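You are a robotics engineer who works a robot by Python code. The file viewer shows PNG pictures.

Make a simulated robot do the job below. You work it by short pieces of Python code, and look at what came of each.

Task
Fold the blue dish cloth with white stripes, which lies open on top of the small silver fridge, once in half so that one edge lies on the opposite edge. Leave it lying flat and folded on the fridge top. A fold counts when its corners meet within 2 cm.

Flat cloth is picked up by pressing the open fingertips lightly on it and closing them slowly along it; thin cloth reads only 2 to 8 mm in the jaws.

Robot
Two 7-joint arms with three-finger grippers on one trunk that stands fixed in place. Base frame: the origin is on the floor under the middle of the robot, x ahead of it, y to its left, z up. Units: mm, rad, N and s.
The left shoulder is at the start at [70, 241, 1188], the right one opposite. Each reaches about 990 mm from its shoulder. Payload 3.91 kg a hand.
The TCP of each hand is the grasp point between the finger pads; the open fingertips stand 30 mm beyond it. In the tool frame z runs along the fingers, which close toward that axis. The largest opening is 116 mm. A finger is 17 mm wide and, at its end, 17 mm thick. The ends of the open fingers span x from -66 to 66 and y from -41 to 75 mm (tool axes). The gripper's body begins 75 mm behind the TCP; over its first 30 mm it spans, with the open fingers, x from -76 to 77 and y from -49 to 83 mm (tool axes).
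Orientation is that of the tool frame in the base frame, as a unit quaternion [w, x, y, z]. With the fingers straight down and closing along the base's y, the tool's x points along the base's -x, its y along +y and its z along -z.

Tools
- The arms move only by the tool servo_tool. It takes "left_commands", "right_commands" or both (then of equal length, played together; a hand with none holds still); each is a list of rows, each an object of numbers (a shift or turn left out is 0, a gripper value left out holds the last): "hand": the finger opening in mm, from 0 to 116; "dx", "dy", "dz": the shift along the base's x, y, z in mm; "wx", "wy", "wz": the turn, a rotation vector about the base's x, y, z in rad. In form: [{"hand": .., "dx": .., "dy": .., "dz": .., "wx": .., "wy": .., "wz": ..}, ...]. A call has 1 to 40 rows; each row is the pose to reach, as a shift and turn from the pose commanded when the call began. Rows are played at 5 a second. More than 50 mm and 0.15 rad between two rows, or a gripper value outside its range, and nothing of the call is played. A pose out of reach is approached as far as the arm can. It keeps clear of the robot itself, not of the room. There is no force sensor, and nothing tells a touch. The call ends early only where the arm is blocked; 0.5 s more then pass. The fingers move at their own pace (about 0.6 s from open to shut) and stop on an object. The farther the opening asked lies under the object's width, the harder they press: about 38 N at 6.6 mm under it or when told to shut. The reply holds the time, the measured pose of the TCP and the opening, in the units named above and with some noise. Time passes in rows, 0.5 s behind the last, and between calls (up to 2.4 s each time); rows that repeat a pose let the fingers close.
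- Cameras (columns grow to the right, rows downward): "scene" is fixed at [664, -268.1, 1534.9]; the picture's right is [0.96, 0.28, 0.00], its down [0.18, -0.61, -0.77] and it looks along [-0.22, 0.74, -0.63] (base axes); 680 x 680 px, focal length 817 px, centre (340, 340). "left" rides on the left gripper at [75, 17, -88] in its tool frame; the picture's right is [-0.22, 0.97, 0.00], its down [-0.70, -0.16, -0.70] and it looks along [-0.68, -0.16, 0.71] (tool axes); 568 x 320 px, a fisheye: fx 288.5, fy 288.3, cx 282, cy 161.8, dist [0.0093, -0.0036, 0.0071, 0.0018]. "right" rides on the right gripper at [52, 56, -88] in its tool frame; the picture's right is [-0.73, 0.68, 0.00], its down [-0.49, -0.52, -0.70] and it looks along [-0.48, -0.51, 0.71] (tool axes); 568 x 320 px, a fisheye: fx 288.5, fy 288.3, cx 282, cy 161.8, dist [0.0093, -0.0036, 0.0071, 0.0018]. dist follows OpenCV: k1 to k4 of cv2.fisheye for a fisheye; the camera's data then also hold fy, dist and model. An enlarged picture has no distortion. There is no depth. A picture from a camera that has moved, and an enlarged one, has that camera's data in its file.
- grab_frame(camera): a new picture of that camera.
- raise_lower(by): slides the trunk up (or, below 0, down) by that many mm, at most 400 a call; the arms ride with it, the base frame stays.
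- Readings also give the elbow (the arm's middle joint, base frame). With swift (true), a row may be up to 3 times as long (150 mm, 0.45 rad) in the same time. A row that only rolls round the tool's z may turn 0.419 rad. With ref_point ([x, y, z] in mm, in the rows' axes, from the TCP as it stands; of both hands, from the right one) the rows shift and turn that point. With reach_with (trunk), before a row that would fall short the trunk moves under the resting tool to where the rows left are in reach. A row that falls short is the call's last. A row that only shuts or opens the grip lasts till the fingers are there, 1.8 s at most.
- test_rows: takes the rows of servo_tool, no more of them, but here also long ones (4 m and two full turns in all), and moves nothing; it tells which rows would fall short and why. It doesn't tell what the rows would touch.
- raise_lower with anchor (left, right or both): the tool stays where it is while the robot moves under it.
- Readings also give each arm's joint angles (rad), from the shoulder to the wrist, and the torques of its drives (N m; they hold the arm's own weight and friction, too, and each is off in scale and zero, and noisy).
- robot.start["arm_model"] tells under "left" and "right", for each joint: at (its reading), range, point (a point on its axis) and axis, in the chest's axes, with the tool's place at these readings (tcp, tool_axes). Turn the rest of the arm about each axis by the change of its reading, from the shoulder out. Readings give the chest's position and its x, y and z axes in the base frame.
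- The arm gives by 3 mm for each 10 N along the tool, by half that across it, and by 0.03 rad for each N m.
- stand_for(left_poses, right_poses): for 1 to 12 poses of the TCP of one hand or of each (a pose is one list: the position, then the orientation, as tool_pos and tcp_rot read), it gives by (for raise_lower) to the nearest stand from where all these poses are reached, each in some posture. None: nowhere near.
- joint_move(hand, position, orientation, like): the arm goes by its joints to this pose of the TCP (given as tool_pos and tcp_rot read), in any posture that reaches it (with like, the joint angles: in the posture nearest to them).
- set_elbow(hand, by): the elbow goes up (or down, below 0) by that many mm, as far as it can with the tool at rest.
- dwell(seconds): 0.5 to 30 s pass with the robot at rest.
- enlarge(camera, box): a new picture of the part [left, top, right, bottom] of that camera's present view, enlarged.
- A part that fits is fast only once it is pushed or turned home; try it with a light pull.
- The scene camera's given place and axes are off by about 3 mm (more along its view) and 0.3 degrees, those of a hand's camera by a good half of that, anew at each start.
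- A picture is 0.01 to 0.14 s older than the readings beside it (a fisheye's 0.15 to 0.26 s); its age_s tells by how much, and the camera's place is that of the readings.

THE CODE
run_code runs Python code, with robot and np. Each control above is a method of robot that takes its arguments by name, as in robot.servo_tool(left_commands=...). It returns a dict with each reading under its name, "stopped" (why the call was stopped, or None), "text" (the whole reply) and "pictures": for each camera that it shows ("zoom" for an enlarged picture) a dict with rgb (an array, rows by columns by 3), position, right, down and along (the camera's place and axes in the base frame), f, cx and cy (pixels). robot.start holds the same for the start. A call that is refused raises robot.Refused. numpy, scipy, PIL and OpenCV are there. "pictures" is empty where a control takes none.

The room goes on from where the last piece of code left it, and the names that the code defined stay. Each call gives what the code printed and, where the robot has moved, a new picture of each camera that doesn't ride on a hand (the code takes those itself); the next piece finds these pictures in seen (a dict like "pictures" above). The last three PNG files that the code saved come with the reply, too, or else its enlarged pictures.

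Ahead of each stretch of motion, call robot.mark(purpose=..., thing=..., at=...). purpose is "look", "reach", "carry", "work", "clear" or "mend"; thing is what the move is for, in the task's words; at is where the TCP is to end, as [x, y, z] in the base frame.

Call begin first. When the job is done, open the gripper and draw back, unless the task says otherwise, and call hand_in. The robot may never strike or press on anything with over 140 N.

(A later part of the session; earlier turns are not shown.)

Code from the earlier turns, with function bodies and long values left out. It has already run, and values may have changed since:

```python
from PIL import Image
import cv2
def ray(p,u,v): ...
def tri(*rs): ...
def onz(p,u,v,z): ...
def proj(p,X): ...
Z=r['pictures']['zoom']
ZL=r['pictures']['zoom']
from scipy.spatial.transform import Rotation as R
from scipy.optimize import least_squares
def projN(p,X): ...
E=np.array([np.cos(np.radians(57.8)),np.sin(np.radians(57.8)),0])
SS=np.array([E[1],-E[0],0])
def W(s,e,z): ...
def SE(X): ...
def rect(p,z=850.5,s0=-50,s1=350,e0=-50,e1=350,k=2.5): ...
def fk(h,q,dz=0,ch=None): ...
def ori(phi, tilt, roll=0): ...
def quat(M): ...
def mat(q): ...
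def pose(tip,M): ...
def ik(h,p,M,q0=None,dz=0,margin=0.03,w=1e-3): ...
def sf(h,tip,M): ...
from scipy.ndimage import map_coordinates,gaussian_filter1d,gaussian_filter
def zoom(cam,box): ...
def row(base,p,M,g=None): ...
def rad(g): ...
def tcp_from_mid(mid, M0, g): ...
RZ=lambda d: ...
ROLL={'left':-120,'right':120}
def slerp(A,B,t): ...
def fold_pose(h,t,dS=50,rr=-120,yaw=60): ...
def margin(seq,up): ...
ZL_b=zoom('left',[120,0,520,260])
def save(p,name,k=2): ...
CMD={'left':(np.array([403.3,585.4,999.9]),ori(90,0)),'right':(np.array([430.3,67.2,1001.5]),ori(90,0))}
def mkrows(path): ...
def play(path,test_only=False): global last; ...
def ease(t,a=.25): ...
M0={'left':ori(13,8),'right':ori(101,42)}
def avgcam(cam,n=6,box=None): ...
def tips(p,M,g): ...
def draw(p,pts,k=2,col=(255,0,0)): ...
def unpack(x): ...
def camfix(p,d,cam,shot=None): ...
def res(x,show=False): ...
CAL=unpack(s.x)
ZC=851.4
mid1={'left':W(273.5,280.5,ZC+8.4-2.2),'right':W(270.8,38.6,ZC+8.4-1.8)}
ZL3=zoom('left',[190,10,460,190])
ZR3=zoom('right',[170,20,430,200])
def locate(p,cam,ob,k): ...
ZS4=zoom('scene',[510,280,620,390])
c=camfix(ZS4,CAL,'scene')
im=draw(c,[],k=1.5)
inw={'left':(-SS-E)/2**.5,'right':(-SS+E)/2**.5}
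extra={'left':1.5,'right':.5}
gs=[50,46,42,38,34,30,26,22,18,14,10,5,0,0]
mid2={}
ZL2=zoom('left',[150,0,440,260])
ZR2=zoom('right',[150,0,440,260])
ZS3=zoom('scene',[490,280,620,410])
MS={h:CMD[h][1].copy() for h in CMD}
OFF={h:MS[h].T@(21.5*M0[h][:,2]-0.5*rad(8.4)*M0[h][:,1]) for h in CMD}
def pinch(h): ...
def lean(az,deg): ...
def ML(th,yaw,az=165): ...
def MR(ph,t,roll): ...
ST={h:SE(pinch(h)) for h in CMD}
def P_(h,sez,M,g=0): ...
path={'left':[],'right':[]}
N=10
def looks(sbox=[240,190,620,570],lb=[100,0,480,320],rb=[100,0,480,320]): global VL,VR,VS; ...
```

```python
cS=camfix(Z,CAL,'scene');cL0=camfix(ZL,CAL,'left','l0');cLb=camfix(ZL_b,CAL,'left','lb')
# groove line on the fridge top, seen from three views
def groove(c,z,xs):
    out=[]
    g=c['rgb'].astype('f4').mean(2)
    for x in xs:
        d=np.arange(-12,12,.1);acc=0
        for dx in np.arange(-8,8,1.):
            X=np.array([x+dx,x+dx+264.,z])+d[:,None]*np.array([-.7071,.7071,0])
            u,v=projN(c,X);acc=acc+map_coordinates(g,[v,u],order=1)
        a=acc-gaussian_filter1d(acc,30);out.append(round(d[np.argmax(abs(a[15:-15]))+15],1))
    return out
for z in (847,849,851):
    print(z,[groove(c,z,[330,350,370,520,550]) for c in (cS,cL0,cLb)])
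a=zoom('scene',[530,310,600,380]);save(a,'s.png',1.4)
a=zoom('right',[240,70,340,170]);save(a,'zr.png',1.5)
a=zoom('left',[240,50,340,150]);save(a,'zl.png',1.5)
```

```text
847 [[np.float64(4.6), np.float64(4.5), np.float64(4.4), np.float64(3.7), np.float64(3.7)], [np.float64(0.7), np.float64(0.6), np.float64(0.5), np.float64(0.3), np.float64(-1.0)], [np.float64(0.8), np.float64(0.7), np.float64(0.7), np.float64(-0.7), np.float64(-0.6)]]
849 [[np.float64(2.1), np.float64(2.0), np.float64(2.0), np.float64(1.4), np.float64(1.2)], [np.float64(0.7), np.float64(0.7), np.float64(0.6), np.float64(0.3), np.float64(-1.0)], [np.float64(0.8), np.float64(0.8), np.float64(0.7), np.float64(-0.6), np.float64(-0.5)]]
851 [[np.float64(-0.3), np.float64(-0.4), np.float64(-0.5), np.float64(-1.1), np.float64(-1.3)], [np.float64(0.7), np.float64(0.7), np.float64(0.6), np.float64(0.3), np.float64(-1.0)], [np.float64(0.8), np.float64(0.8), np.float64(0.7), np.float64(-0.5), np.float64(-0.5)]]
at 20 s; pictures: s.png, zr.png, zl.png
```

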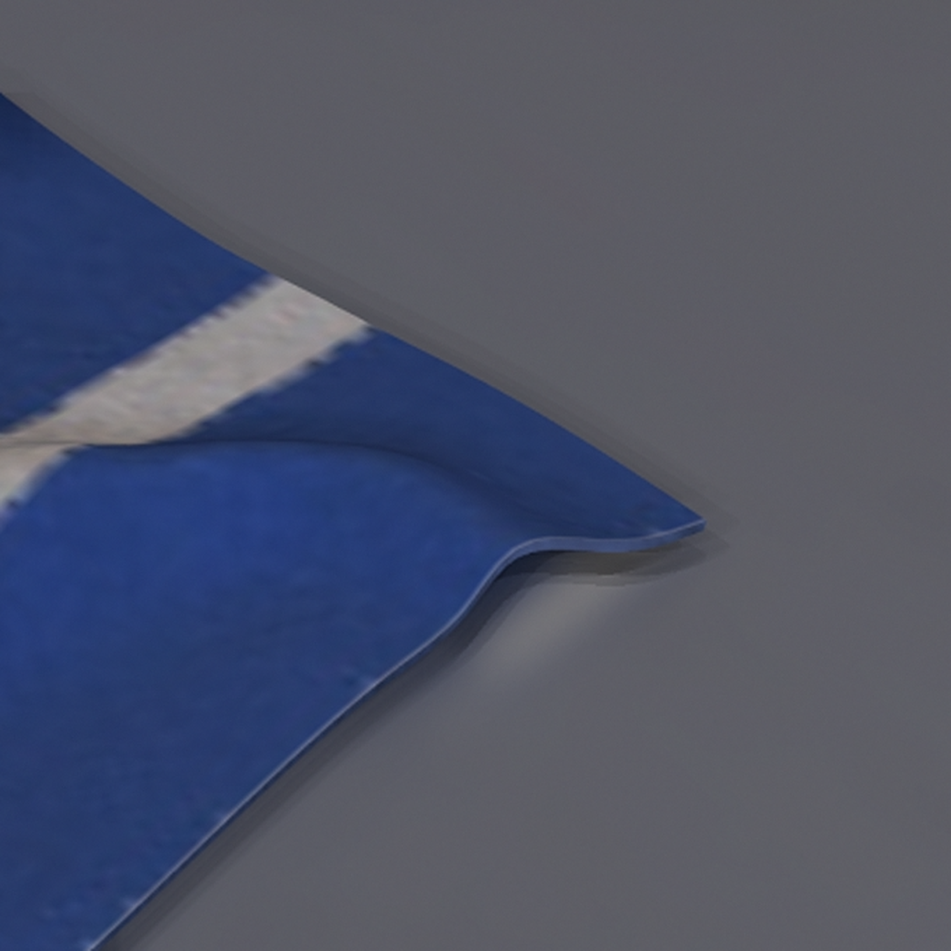

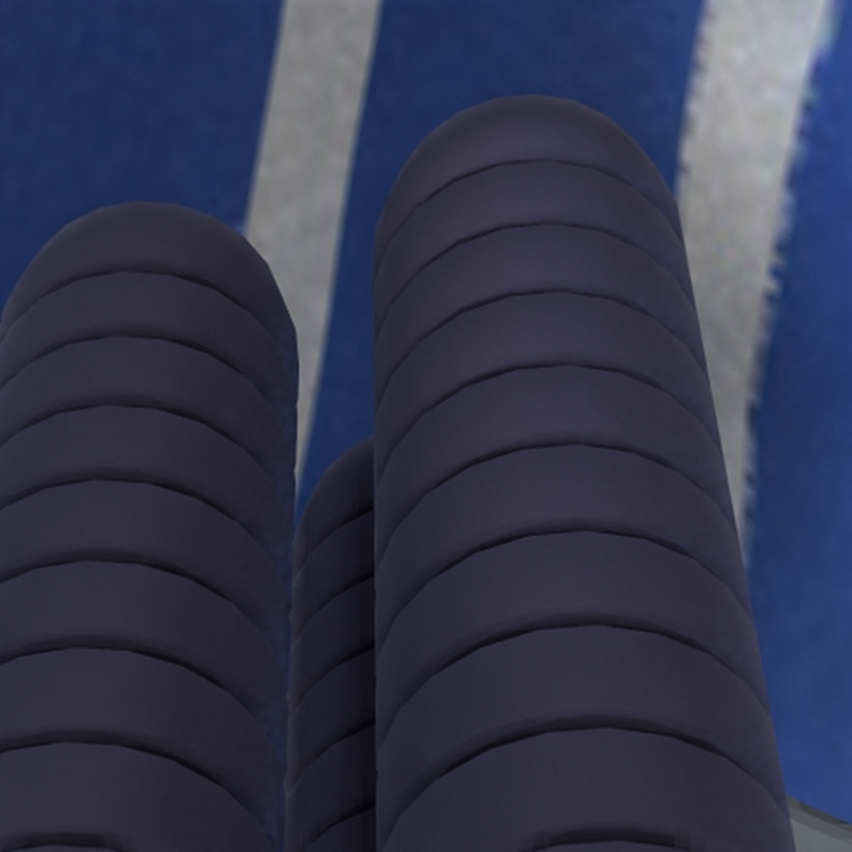

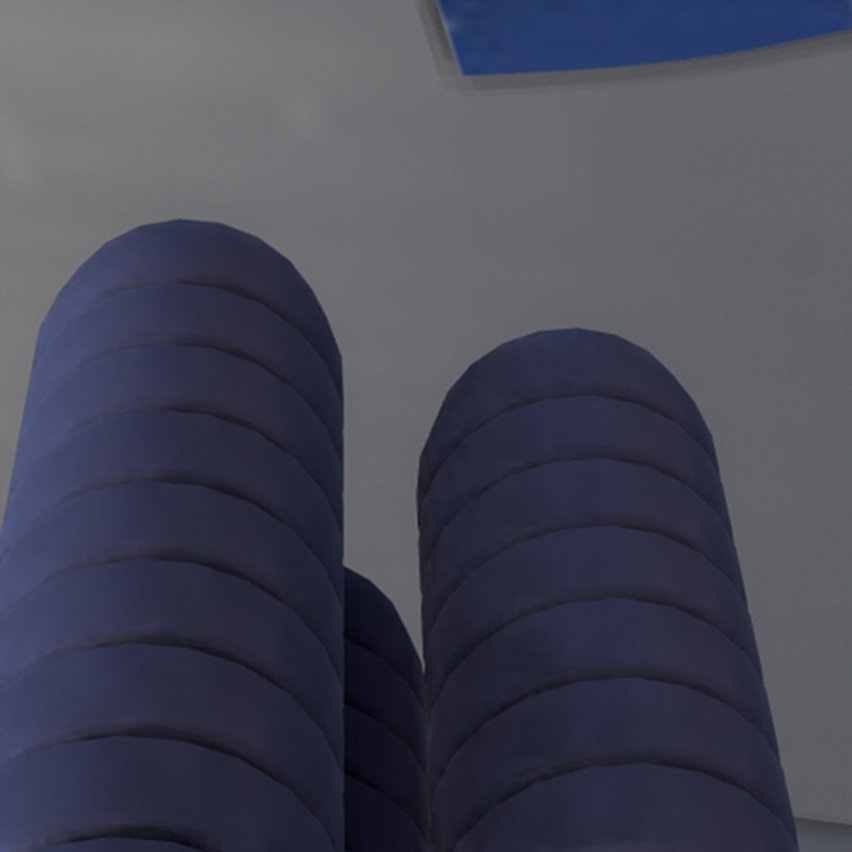

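```python
def rectg(p,cam,z=851.4,k=2,s0=-50,s1=350,e0=-50,e1=350,step=50):
    im=rect(camfix(p,CAL,cam),z=z,k=k,s0=s0,s1=s1,e0=e0,e1=e1).copy()
    for s in range(int(np.ceil(s0/step))*step,s1,step):
        for e in range(int(np.ceil(e0/step))*step,e1,step):
            cv2.drawMarker(im,(int(round((s-s0)*k)),int(round((e1-e)*k))),(255,60,0),cv2.MARKER_CROSS,7,1)
    return im
VS=zoom('scene',[240,190,620,570]);VL=zoom('left',[200,0,568,200]);VR=zoom('right',[60,0,460,230])
Image.fromarray(np.hstack([rectg(VS,'scene'),rectg(VR,'right')])).save('a.png')
Image.fromarray(rectg(VL,'left')).save('b.png')
```

```text
at 23 s; pictures: a.png, b.png
```

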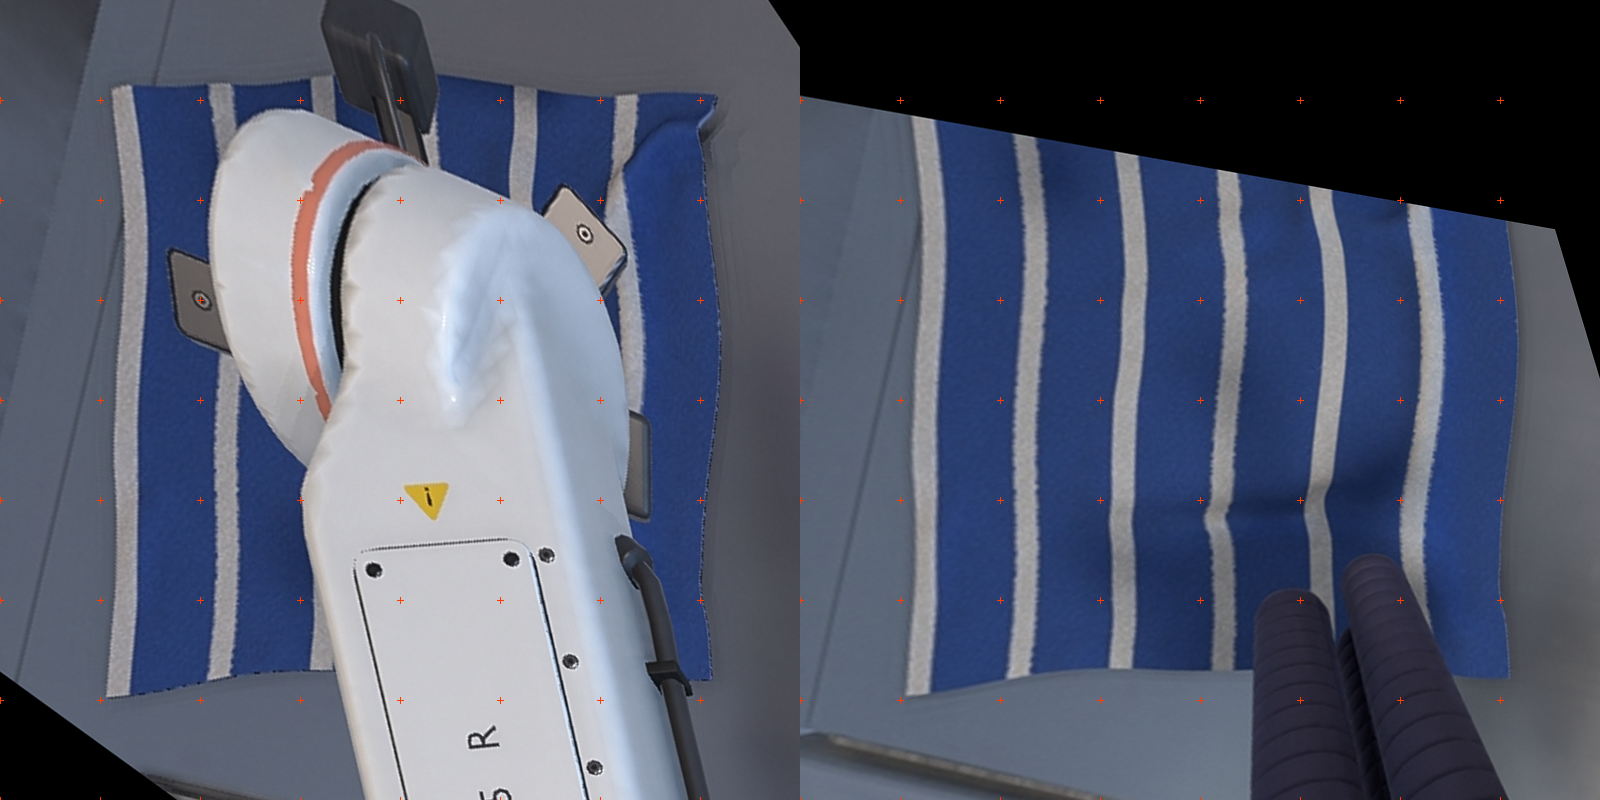

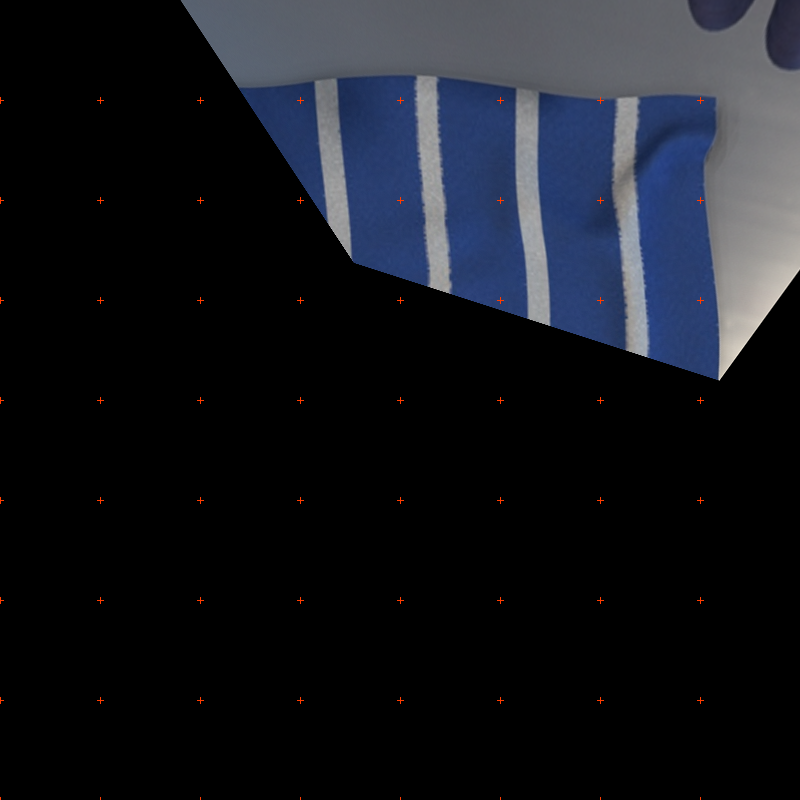

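```python
AZ=57.8
def frame2(h,psi):
    Mo=ori(AZ+psi,3 if h=='left' else 50)
    return Mo,Mo@RZ(ROLL[h])
C2={'left':[158.7,283.7],'right':[156,42.5]};DEL={'left':14.5,'right':21}
path={}
for h in C2:
    psi=np.degrees(np.arcsin(DEL[h]/(3**.5*66.5)));Mo,M=frame2(h,psi)
    p=tcp_from_mid(W(*C2[h],ZC+8.4+22),Mo,116)
    path[h]=[]
    for i in range(1,11):
        t=float(ease(i/10));q=CMD[h][0]+(p-CMD[h][0])*t;q[2]=CMD[h][0][2]+(p[2]-CMD[h][0][2])*t**1.6
        path[h].append((q,slerp(CMD[h][1],M,t),min(116,8.4+108*i/7)))
robot.mark(purpose='mend',thing='grip the dish cloth anew, at its middle line',at=[float(v) for v in (path['left'][-1][0]-[0,0,24]).round()])
r=play(path)
VS=zoom('scene',[240,190,620,570]);VL=zoom('left',[60,0,520,240]);VR=zoom('right',[60,0,520,260])
Image.fromarray(np.hstack([rectg(VL,'left'),rectg(VR,'right')])).save('a.png')
Image.fromarray(rectg(VS,'scene')).save('b.png');save(VS,'s.png',1.5)
```

```text
left 10 rows, max step [20.749  0.105]
right 10 rows, max step [18.652  0.151]
every row is in reach
time_s: 25.9
left_tool_pos: [609.8, 698.4, 906.5]
left_tcp_rot: [-0.023, 0.738, -0.674, -0.007]
left_finger_gap: 115.5
left_joint angles: [2.112, 0.33, -0.848, 1.033, 0.986, -1.381, 1.084]
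left_joint torques: [23.81, -9.64, -5.19, -8.85, 0.04, 0.01, -0.01]
left_elbow: [373.2, 383.8, 1243.5]
right_tool_pos: [466.0, 467.8, 920.6]
right_tcp_rot: [-0.318, 0.857, 0.297, 0.277]
right_finger_gap: 116.0
right_joint angles: [1.806, -0.377, 1.335, 1.335, 1.04, 0.693, 1.208]
right_joint torques: [20.21, 4.54, 13.44, -5.1, -0.4, -0.86, 0.16]
right_elbow: [395.9, -77.5, 1158.9]
left joints allow a turn about the tool's z of: [4.887, -1.92]
right joints allow a turn about the tool's z of: [2.269, -0.349]
trunk travel left (down, up): [-625.0, 215.0]
chest position: [4.6, 2.9, 1087.6]
chest axes: [[1.0, -0.0001, -0.0043], [0.0001, 1.0, -0.0032], [0.0043, 0.0032, 1.0]]
left pos err [0.1 0.9 1.5] rot err [-0.004  0.001  0.003]
right pos err [-1.2 -2.5 -0.5] rot err [-0.003 -0.001 -0.002]
at 26 s; pictures: scene, a.png, b.png, s.png
```

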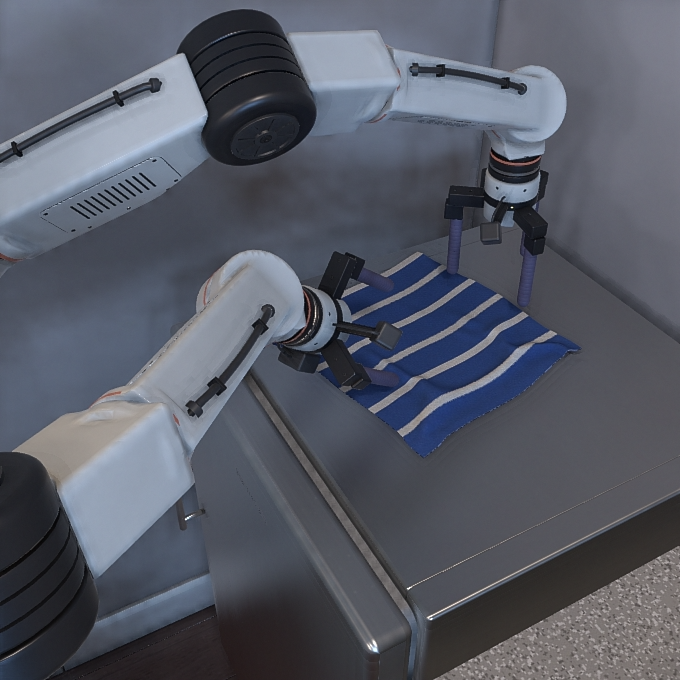

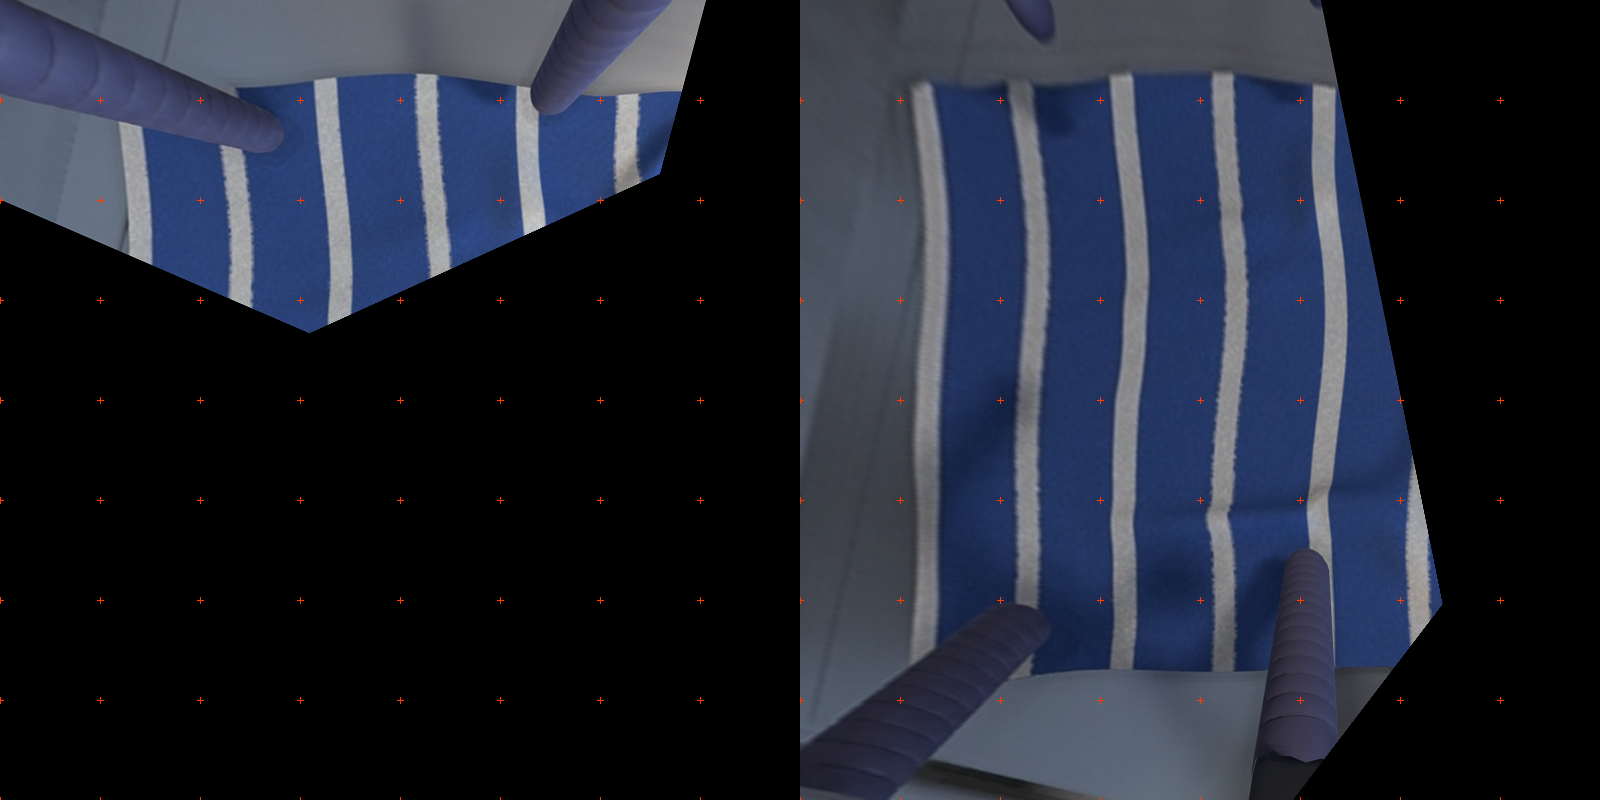

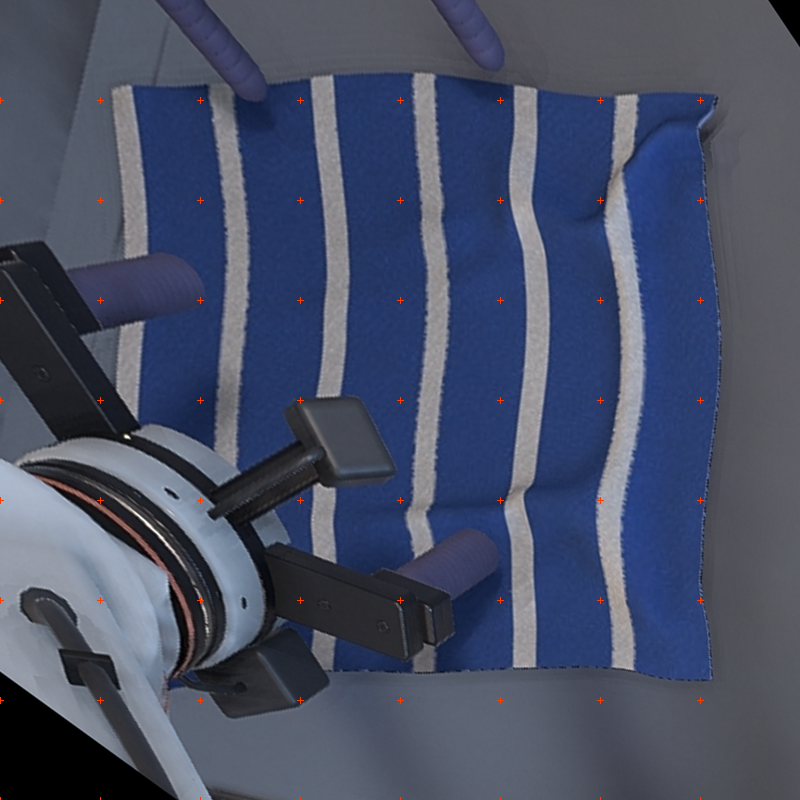

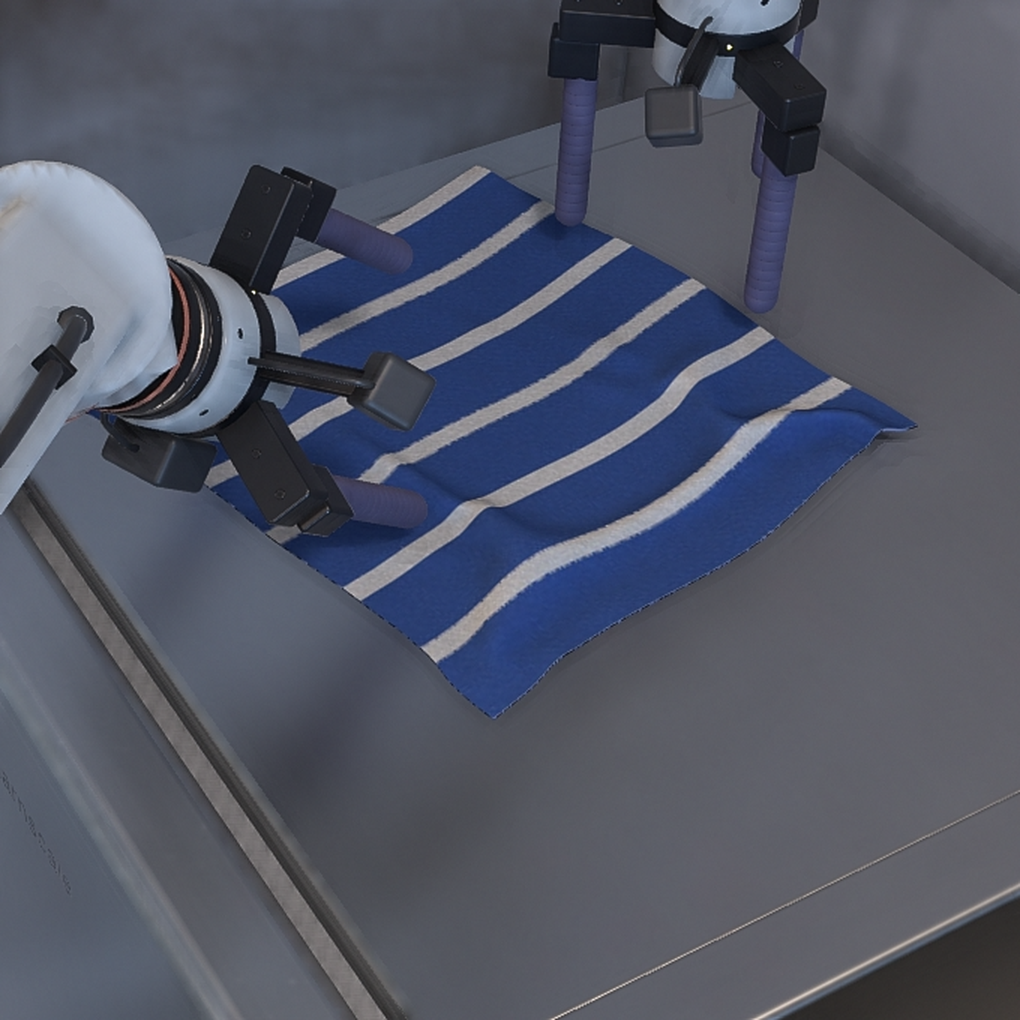

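```python
PRESS={'left':3.4,'right':3.0};PSIMAX={'left':30,'right':42}
C2={'left':[158.9,283.2],'right':[155.7,43.8]}
DEL={'left':lambda g:14.5+3.5*min(1,(116-g)/80),'right':lambda g:21+1*min(1,(116-g)/80)}
def pinch_pose(h,g,dz=0,gcmd=None):
    D=3**.5*rad(g);psi=min(PSIMAX[h],np.degrees(np.arcsin(min(1,DEL[h](g)/D))))
    Mo,M=frame2(h,psi)
    return (tcp_from_mid(W(*C2[h],ZC+8.4-PRESS[h]+dz),Mo,g),M,g if gcmd is None else gcmd)
path={h:[pinch_pose(h,116,dz) for dz in (17,8,2.5,0)]+[pinch_pose(h,g) for g in (112,106,99,92,85,78,71,64,57,50,44)] for h in C2}
robot.mark(purpose='mend',thing='pinch a ridge along the middle of the dish cloth',at=[float(v) for v in path['left'][-1][0].round()])
r=play(path)
looks(sbox=[260,200,600,540],lb=[100,0,480,300],rb=[100,0,480,300])
```

```text
left 15 rows, max step [9.    0.036]
right 15 rows, max step [9.    0.042]
every row is in reach
time_s: 29.4
left_tool_pos: [598.3, 680.1, 882.5]
left_tcp_rot: [-0.025, 0.806, -0.591, -0.011]
left_finger_gap: 42.3
left_joint angles: [2.091, 0.267, -0.874, 1.148, 1.033, -1.297, 1.218]
left_joint torques: [22.56, -8.03, -5.5, -6.69, -0.08, -0.19, -0.04]
left_elbow: [385.0, 363.1, 1243.3]
right_tool_pos: [462.8, 458.2, 883.3]
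right_tcp_rot: [-0.354, 0.812, 0.399, 0.237]
right_finger_gap: 41.4
right_joint angles: [1.676, -0.316, 1.326, 1.307, 1.339, 0.545, 0.719]
right_joint torques: [18.32, 1.69, 10.5, -2.65, -0.01, -0.08, 0.13]
right_elbow: [409.7, -97.4, 1114.6]
left joints allow a turn about the tool's z of: [5.061, -1.745]
right joints allow a turn about the tool's z of: [2.793, -3.665]
trunk travel left (down, up): [-625.0, 215.0]
chest position: [3.7, 2.0, 1088.8]
chest axes: [[1.0, 0.0001, -0.0037], [-0.0001, 1.0, -0.0021], [0.0037, 0.0021, 1.0]]
left pos err [-0.9 -1.5  3.8] rot err [ 0.002 -0.     0.003]
right pos err [-2.1 -2.2  1. ] rot err [ 0.007 -0.001  0.001]
at 29 s; pictures: scene, s.png, zl.png, zr.png
```

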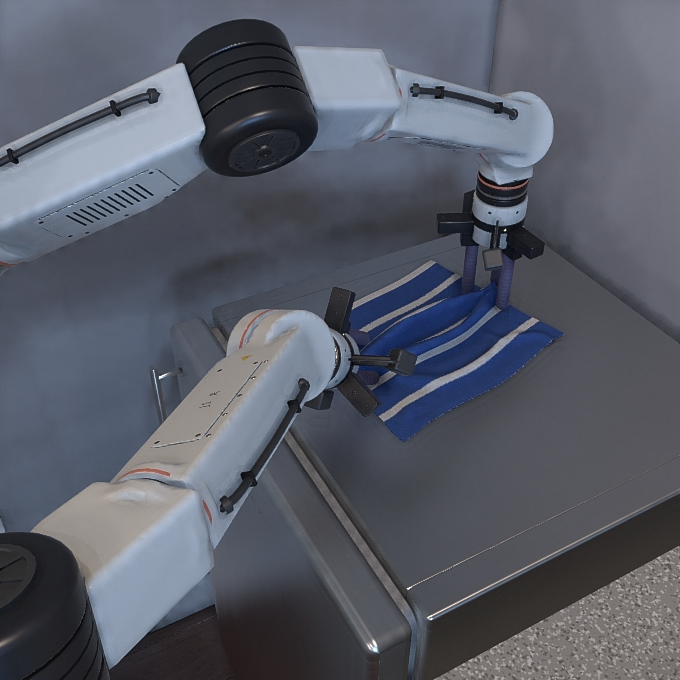

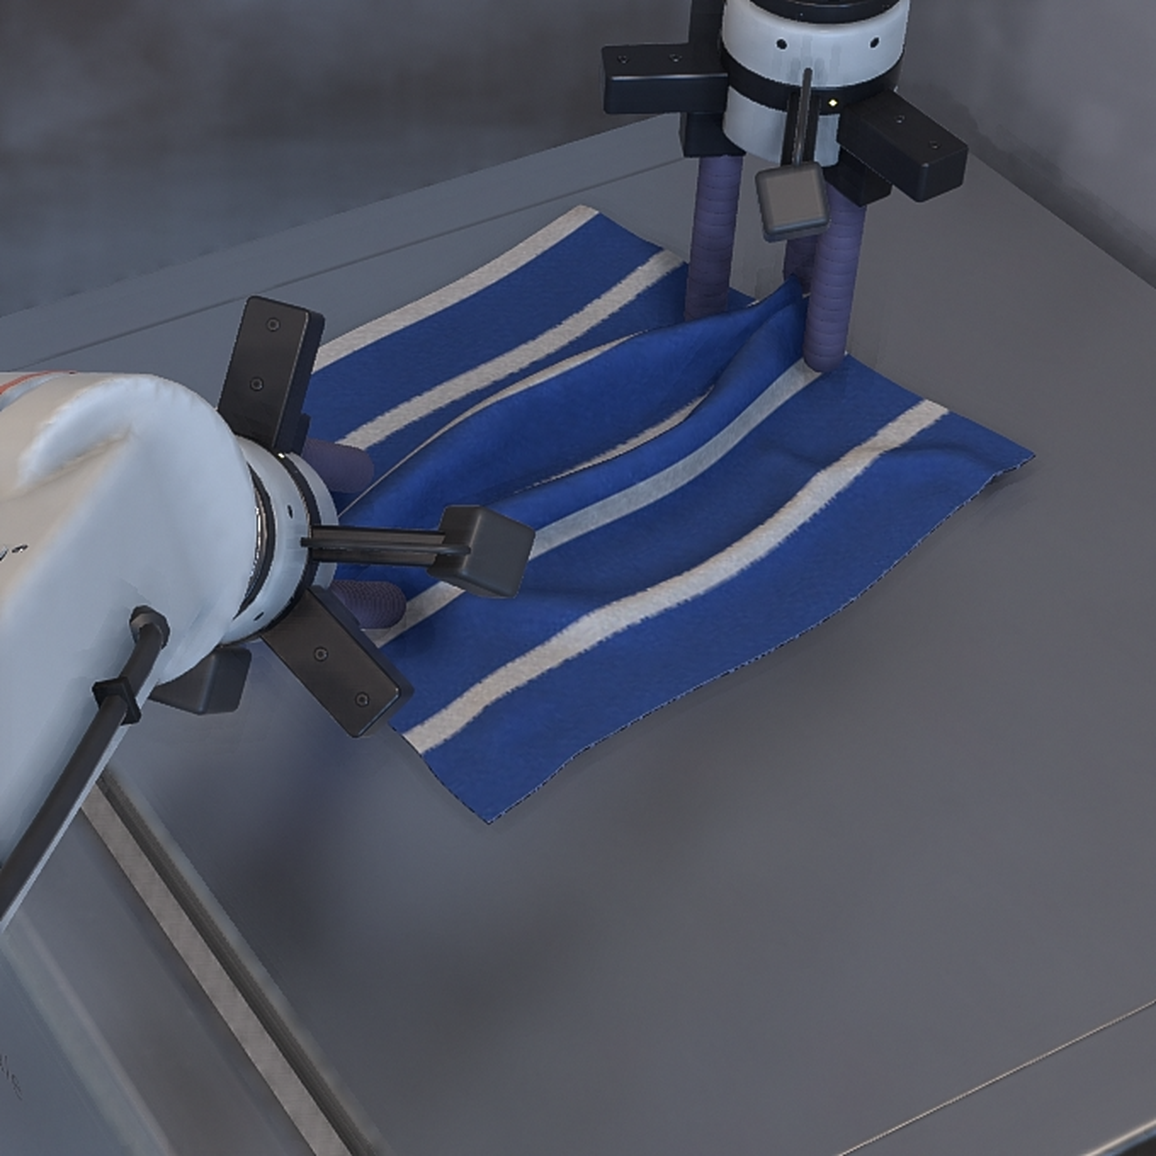

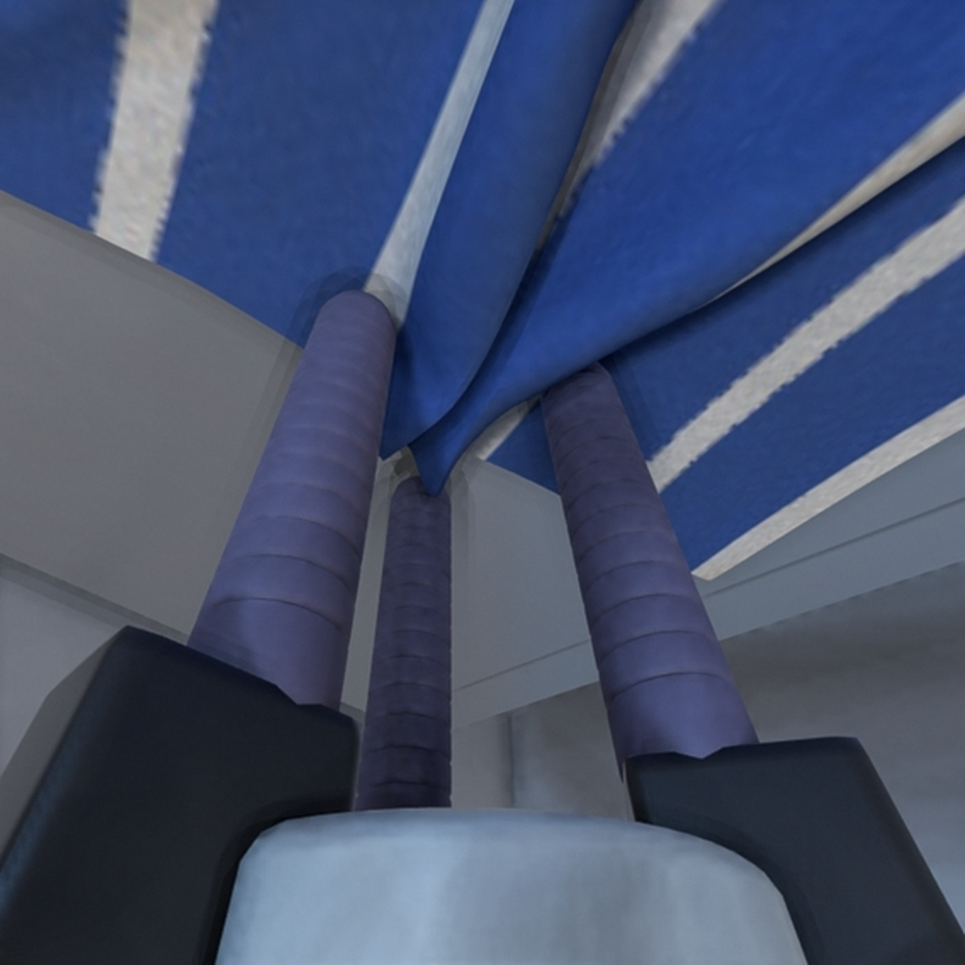

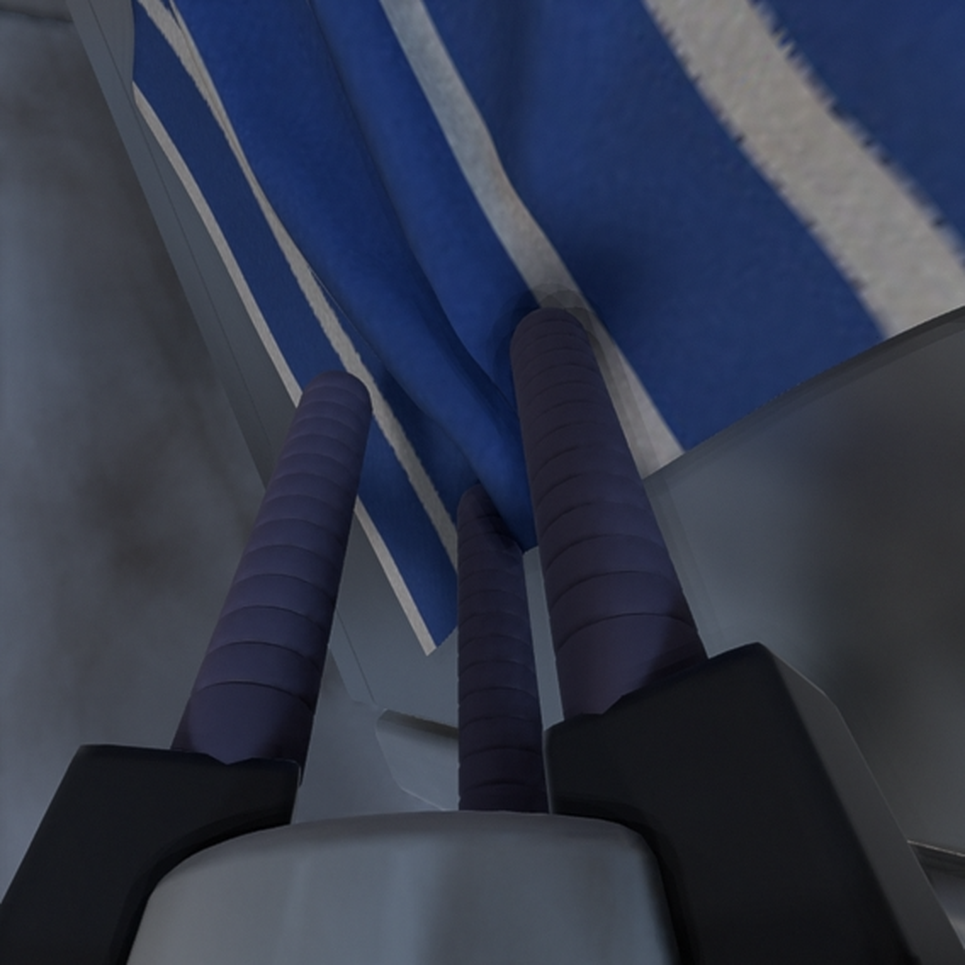

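```python
a=zoom('scene',[430,240,545,355]);save(a,'s.png',1.6);SA=a
b=zoom('left',[220,50,360,190]);save(b,'zl.png',1.8);SB=b
c=zoom('right',[200,30,380,210]);save(c,'zr.png',1.8);SC=c
```

```text
at 29 s; pictures: s.png, zl.png, zr.png
```

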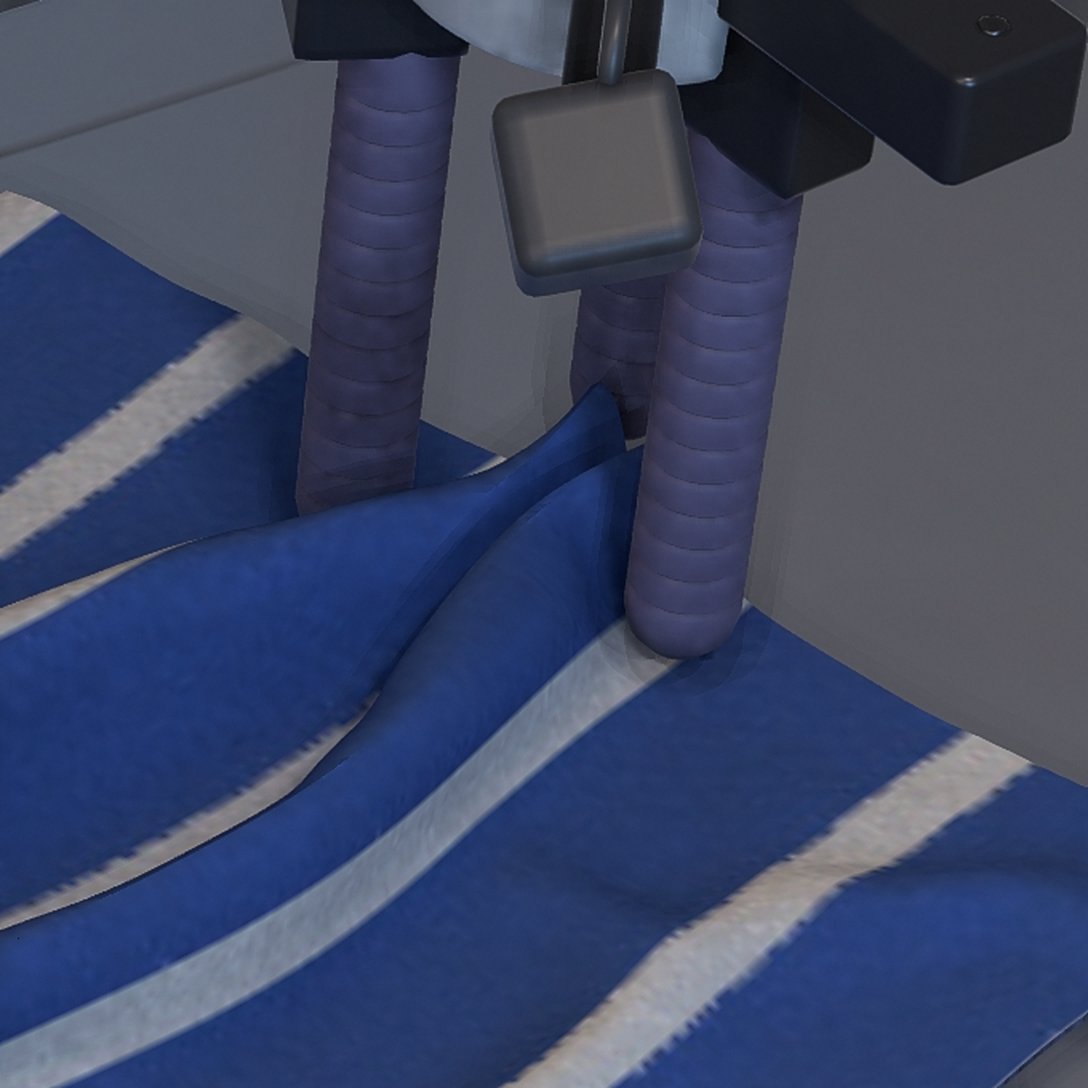

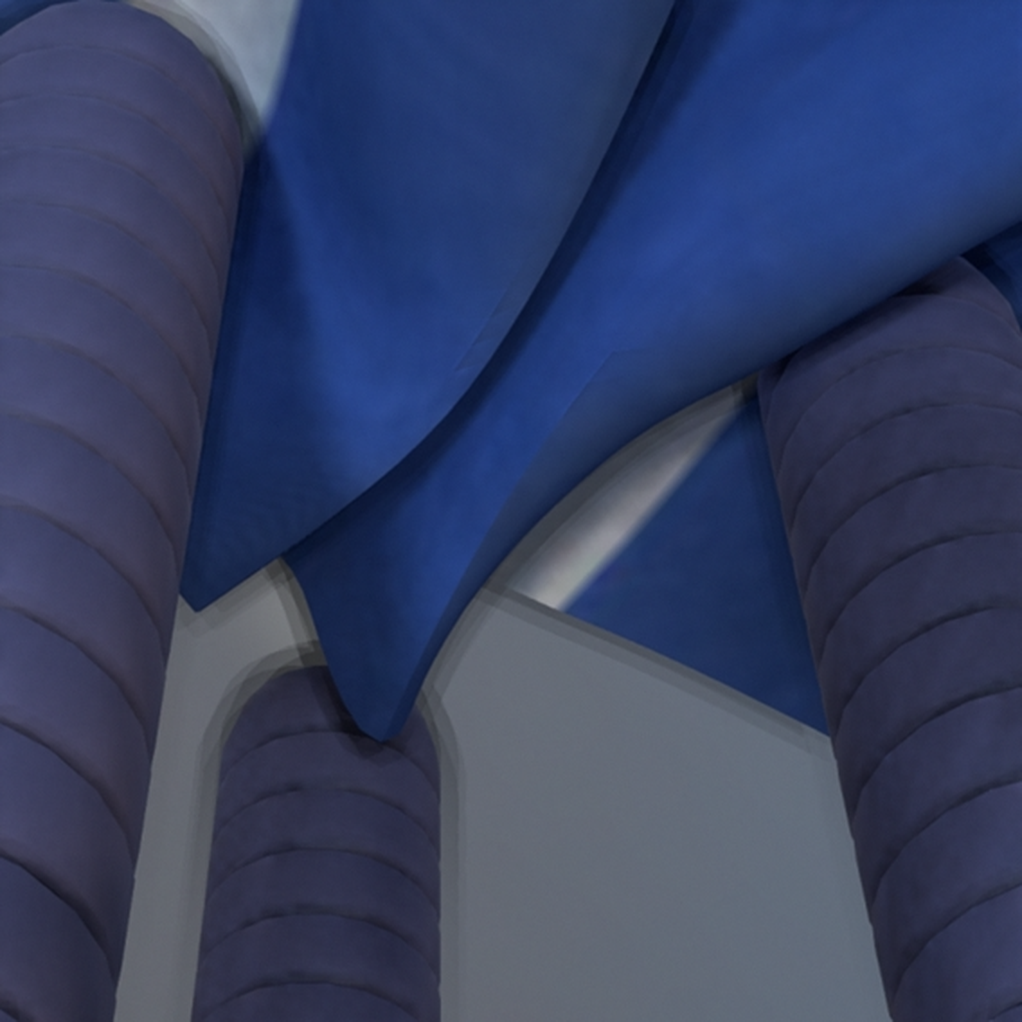

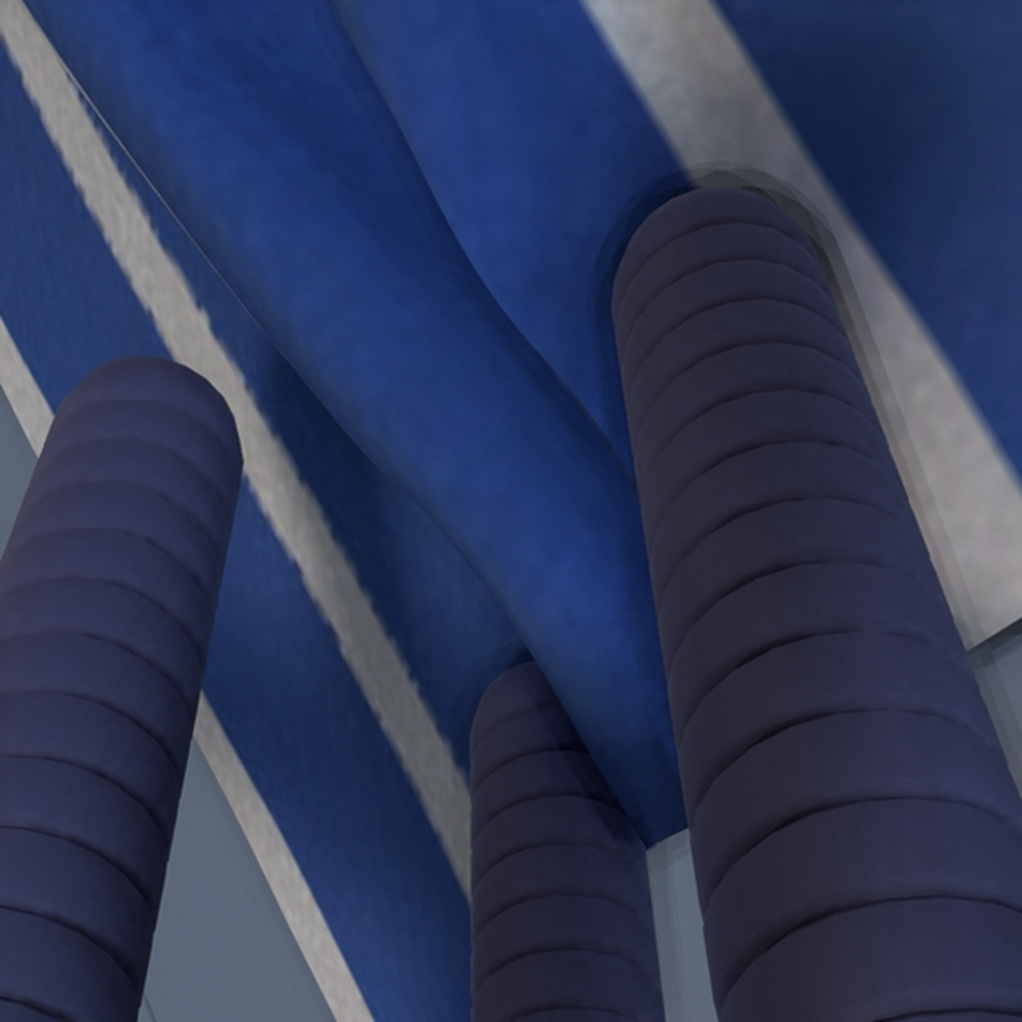

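```python
path={h:[pinch_pose(h,g) for g in (50,60,72,84,96,106,113,116)]+[pinch_pose(h,116,4),pinch_pose(h,116,10)] for h in C2}
robot.mark(purpose='mend',thing='spread the double ridge out of the dish cloth',at=[float(v) for v in path['left'][-1][0].round()])
r=play(path)
def maps():
    global VS,VL,VR
    VS=zoom('scene',[240,190,620,570]);VL=zoom('left',[60,0,520,240]);VR=zoom('right',[60,0,520,260])
    Image.fromarray(np.hstack([rectg(VL,'left'),rectg(VR,'right')])).save('a.png')
    Image.fromarray(rectg(VS,'scene')).save('b.png');save(VS,'s.png',1.5)
maps()
```

```text
left 10 rows, max step [6.    0.047]
right 10 rows, max step [6.    0.054]
every row is in reach
time_s: 31.7
left_tool_pos: [608.5, 695.7, 892.3]
left_tcp_rot: [-0.026, 0.738, -0.674, -0.008]
left_finger_gap: 115.6
left_joint angles: [2.094, 0.325, -0.843, 1.056, 0.991, -1.337, 1.056]
left_joint torques: [23.8, -8.95, -5.9, -9.45, -0.04, -0.14, 0.07]
left_elbow: [378.1, 380.5, 1238.9]
right_tool_pos: [466.2, 469.7, 906.4]
right_tcp_rot: [-0.319, 0.857, 0.297, 0.276]
right_finger_gap: 115.5
right_joint angles: [1.798, -0.389, 1.302, 1.326, 1.028, 0.658, 1.248]
right_joint torques: [19.42, 4.19, 12.79, -4.72, -0.6, -0.92, 0.21]
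right_elbow: [392.8, -72.7, 1156.8]
left joints allow a turn about the tool's z of: [4.887, -1.92]
right joints allow a turn about the tool's z of: [2.269, -4.189]
trunk travel left (down, up): [-625.0, 215.0]
chest position: [4.6, 2.6, 1088.4]
chest axes: [[1.0, 0.0, -0.004], [0.0, 1.0, -0.0028], [0.004, 0.0028, 1.0]]
left pos err [-1.1 -1.2  2.7] rot err [ 0.002 -0.001  0.003]
right pos err [-1.4 -1.8  0.3] rot err [-0.002  0.001 -0.001]
at 32 s; pictures: scene, a.png, b.png, s.png
```

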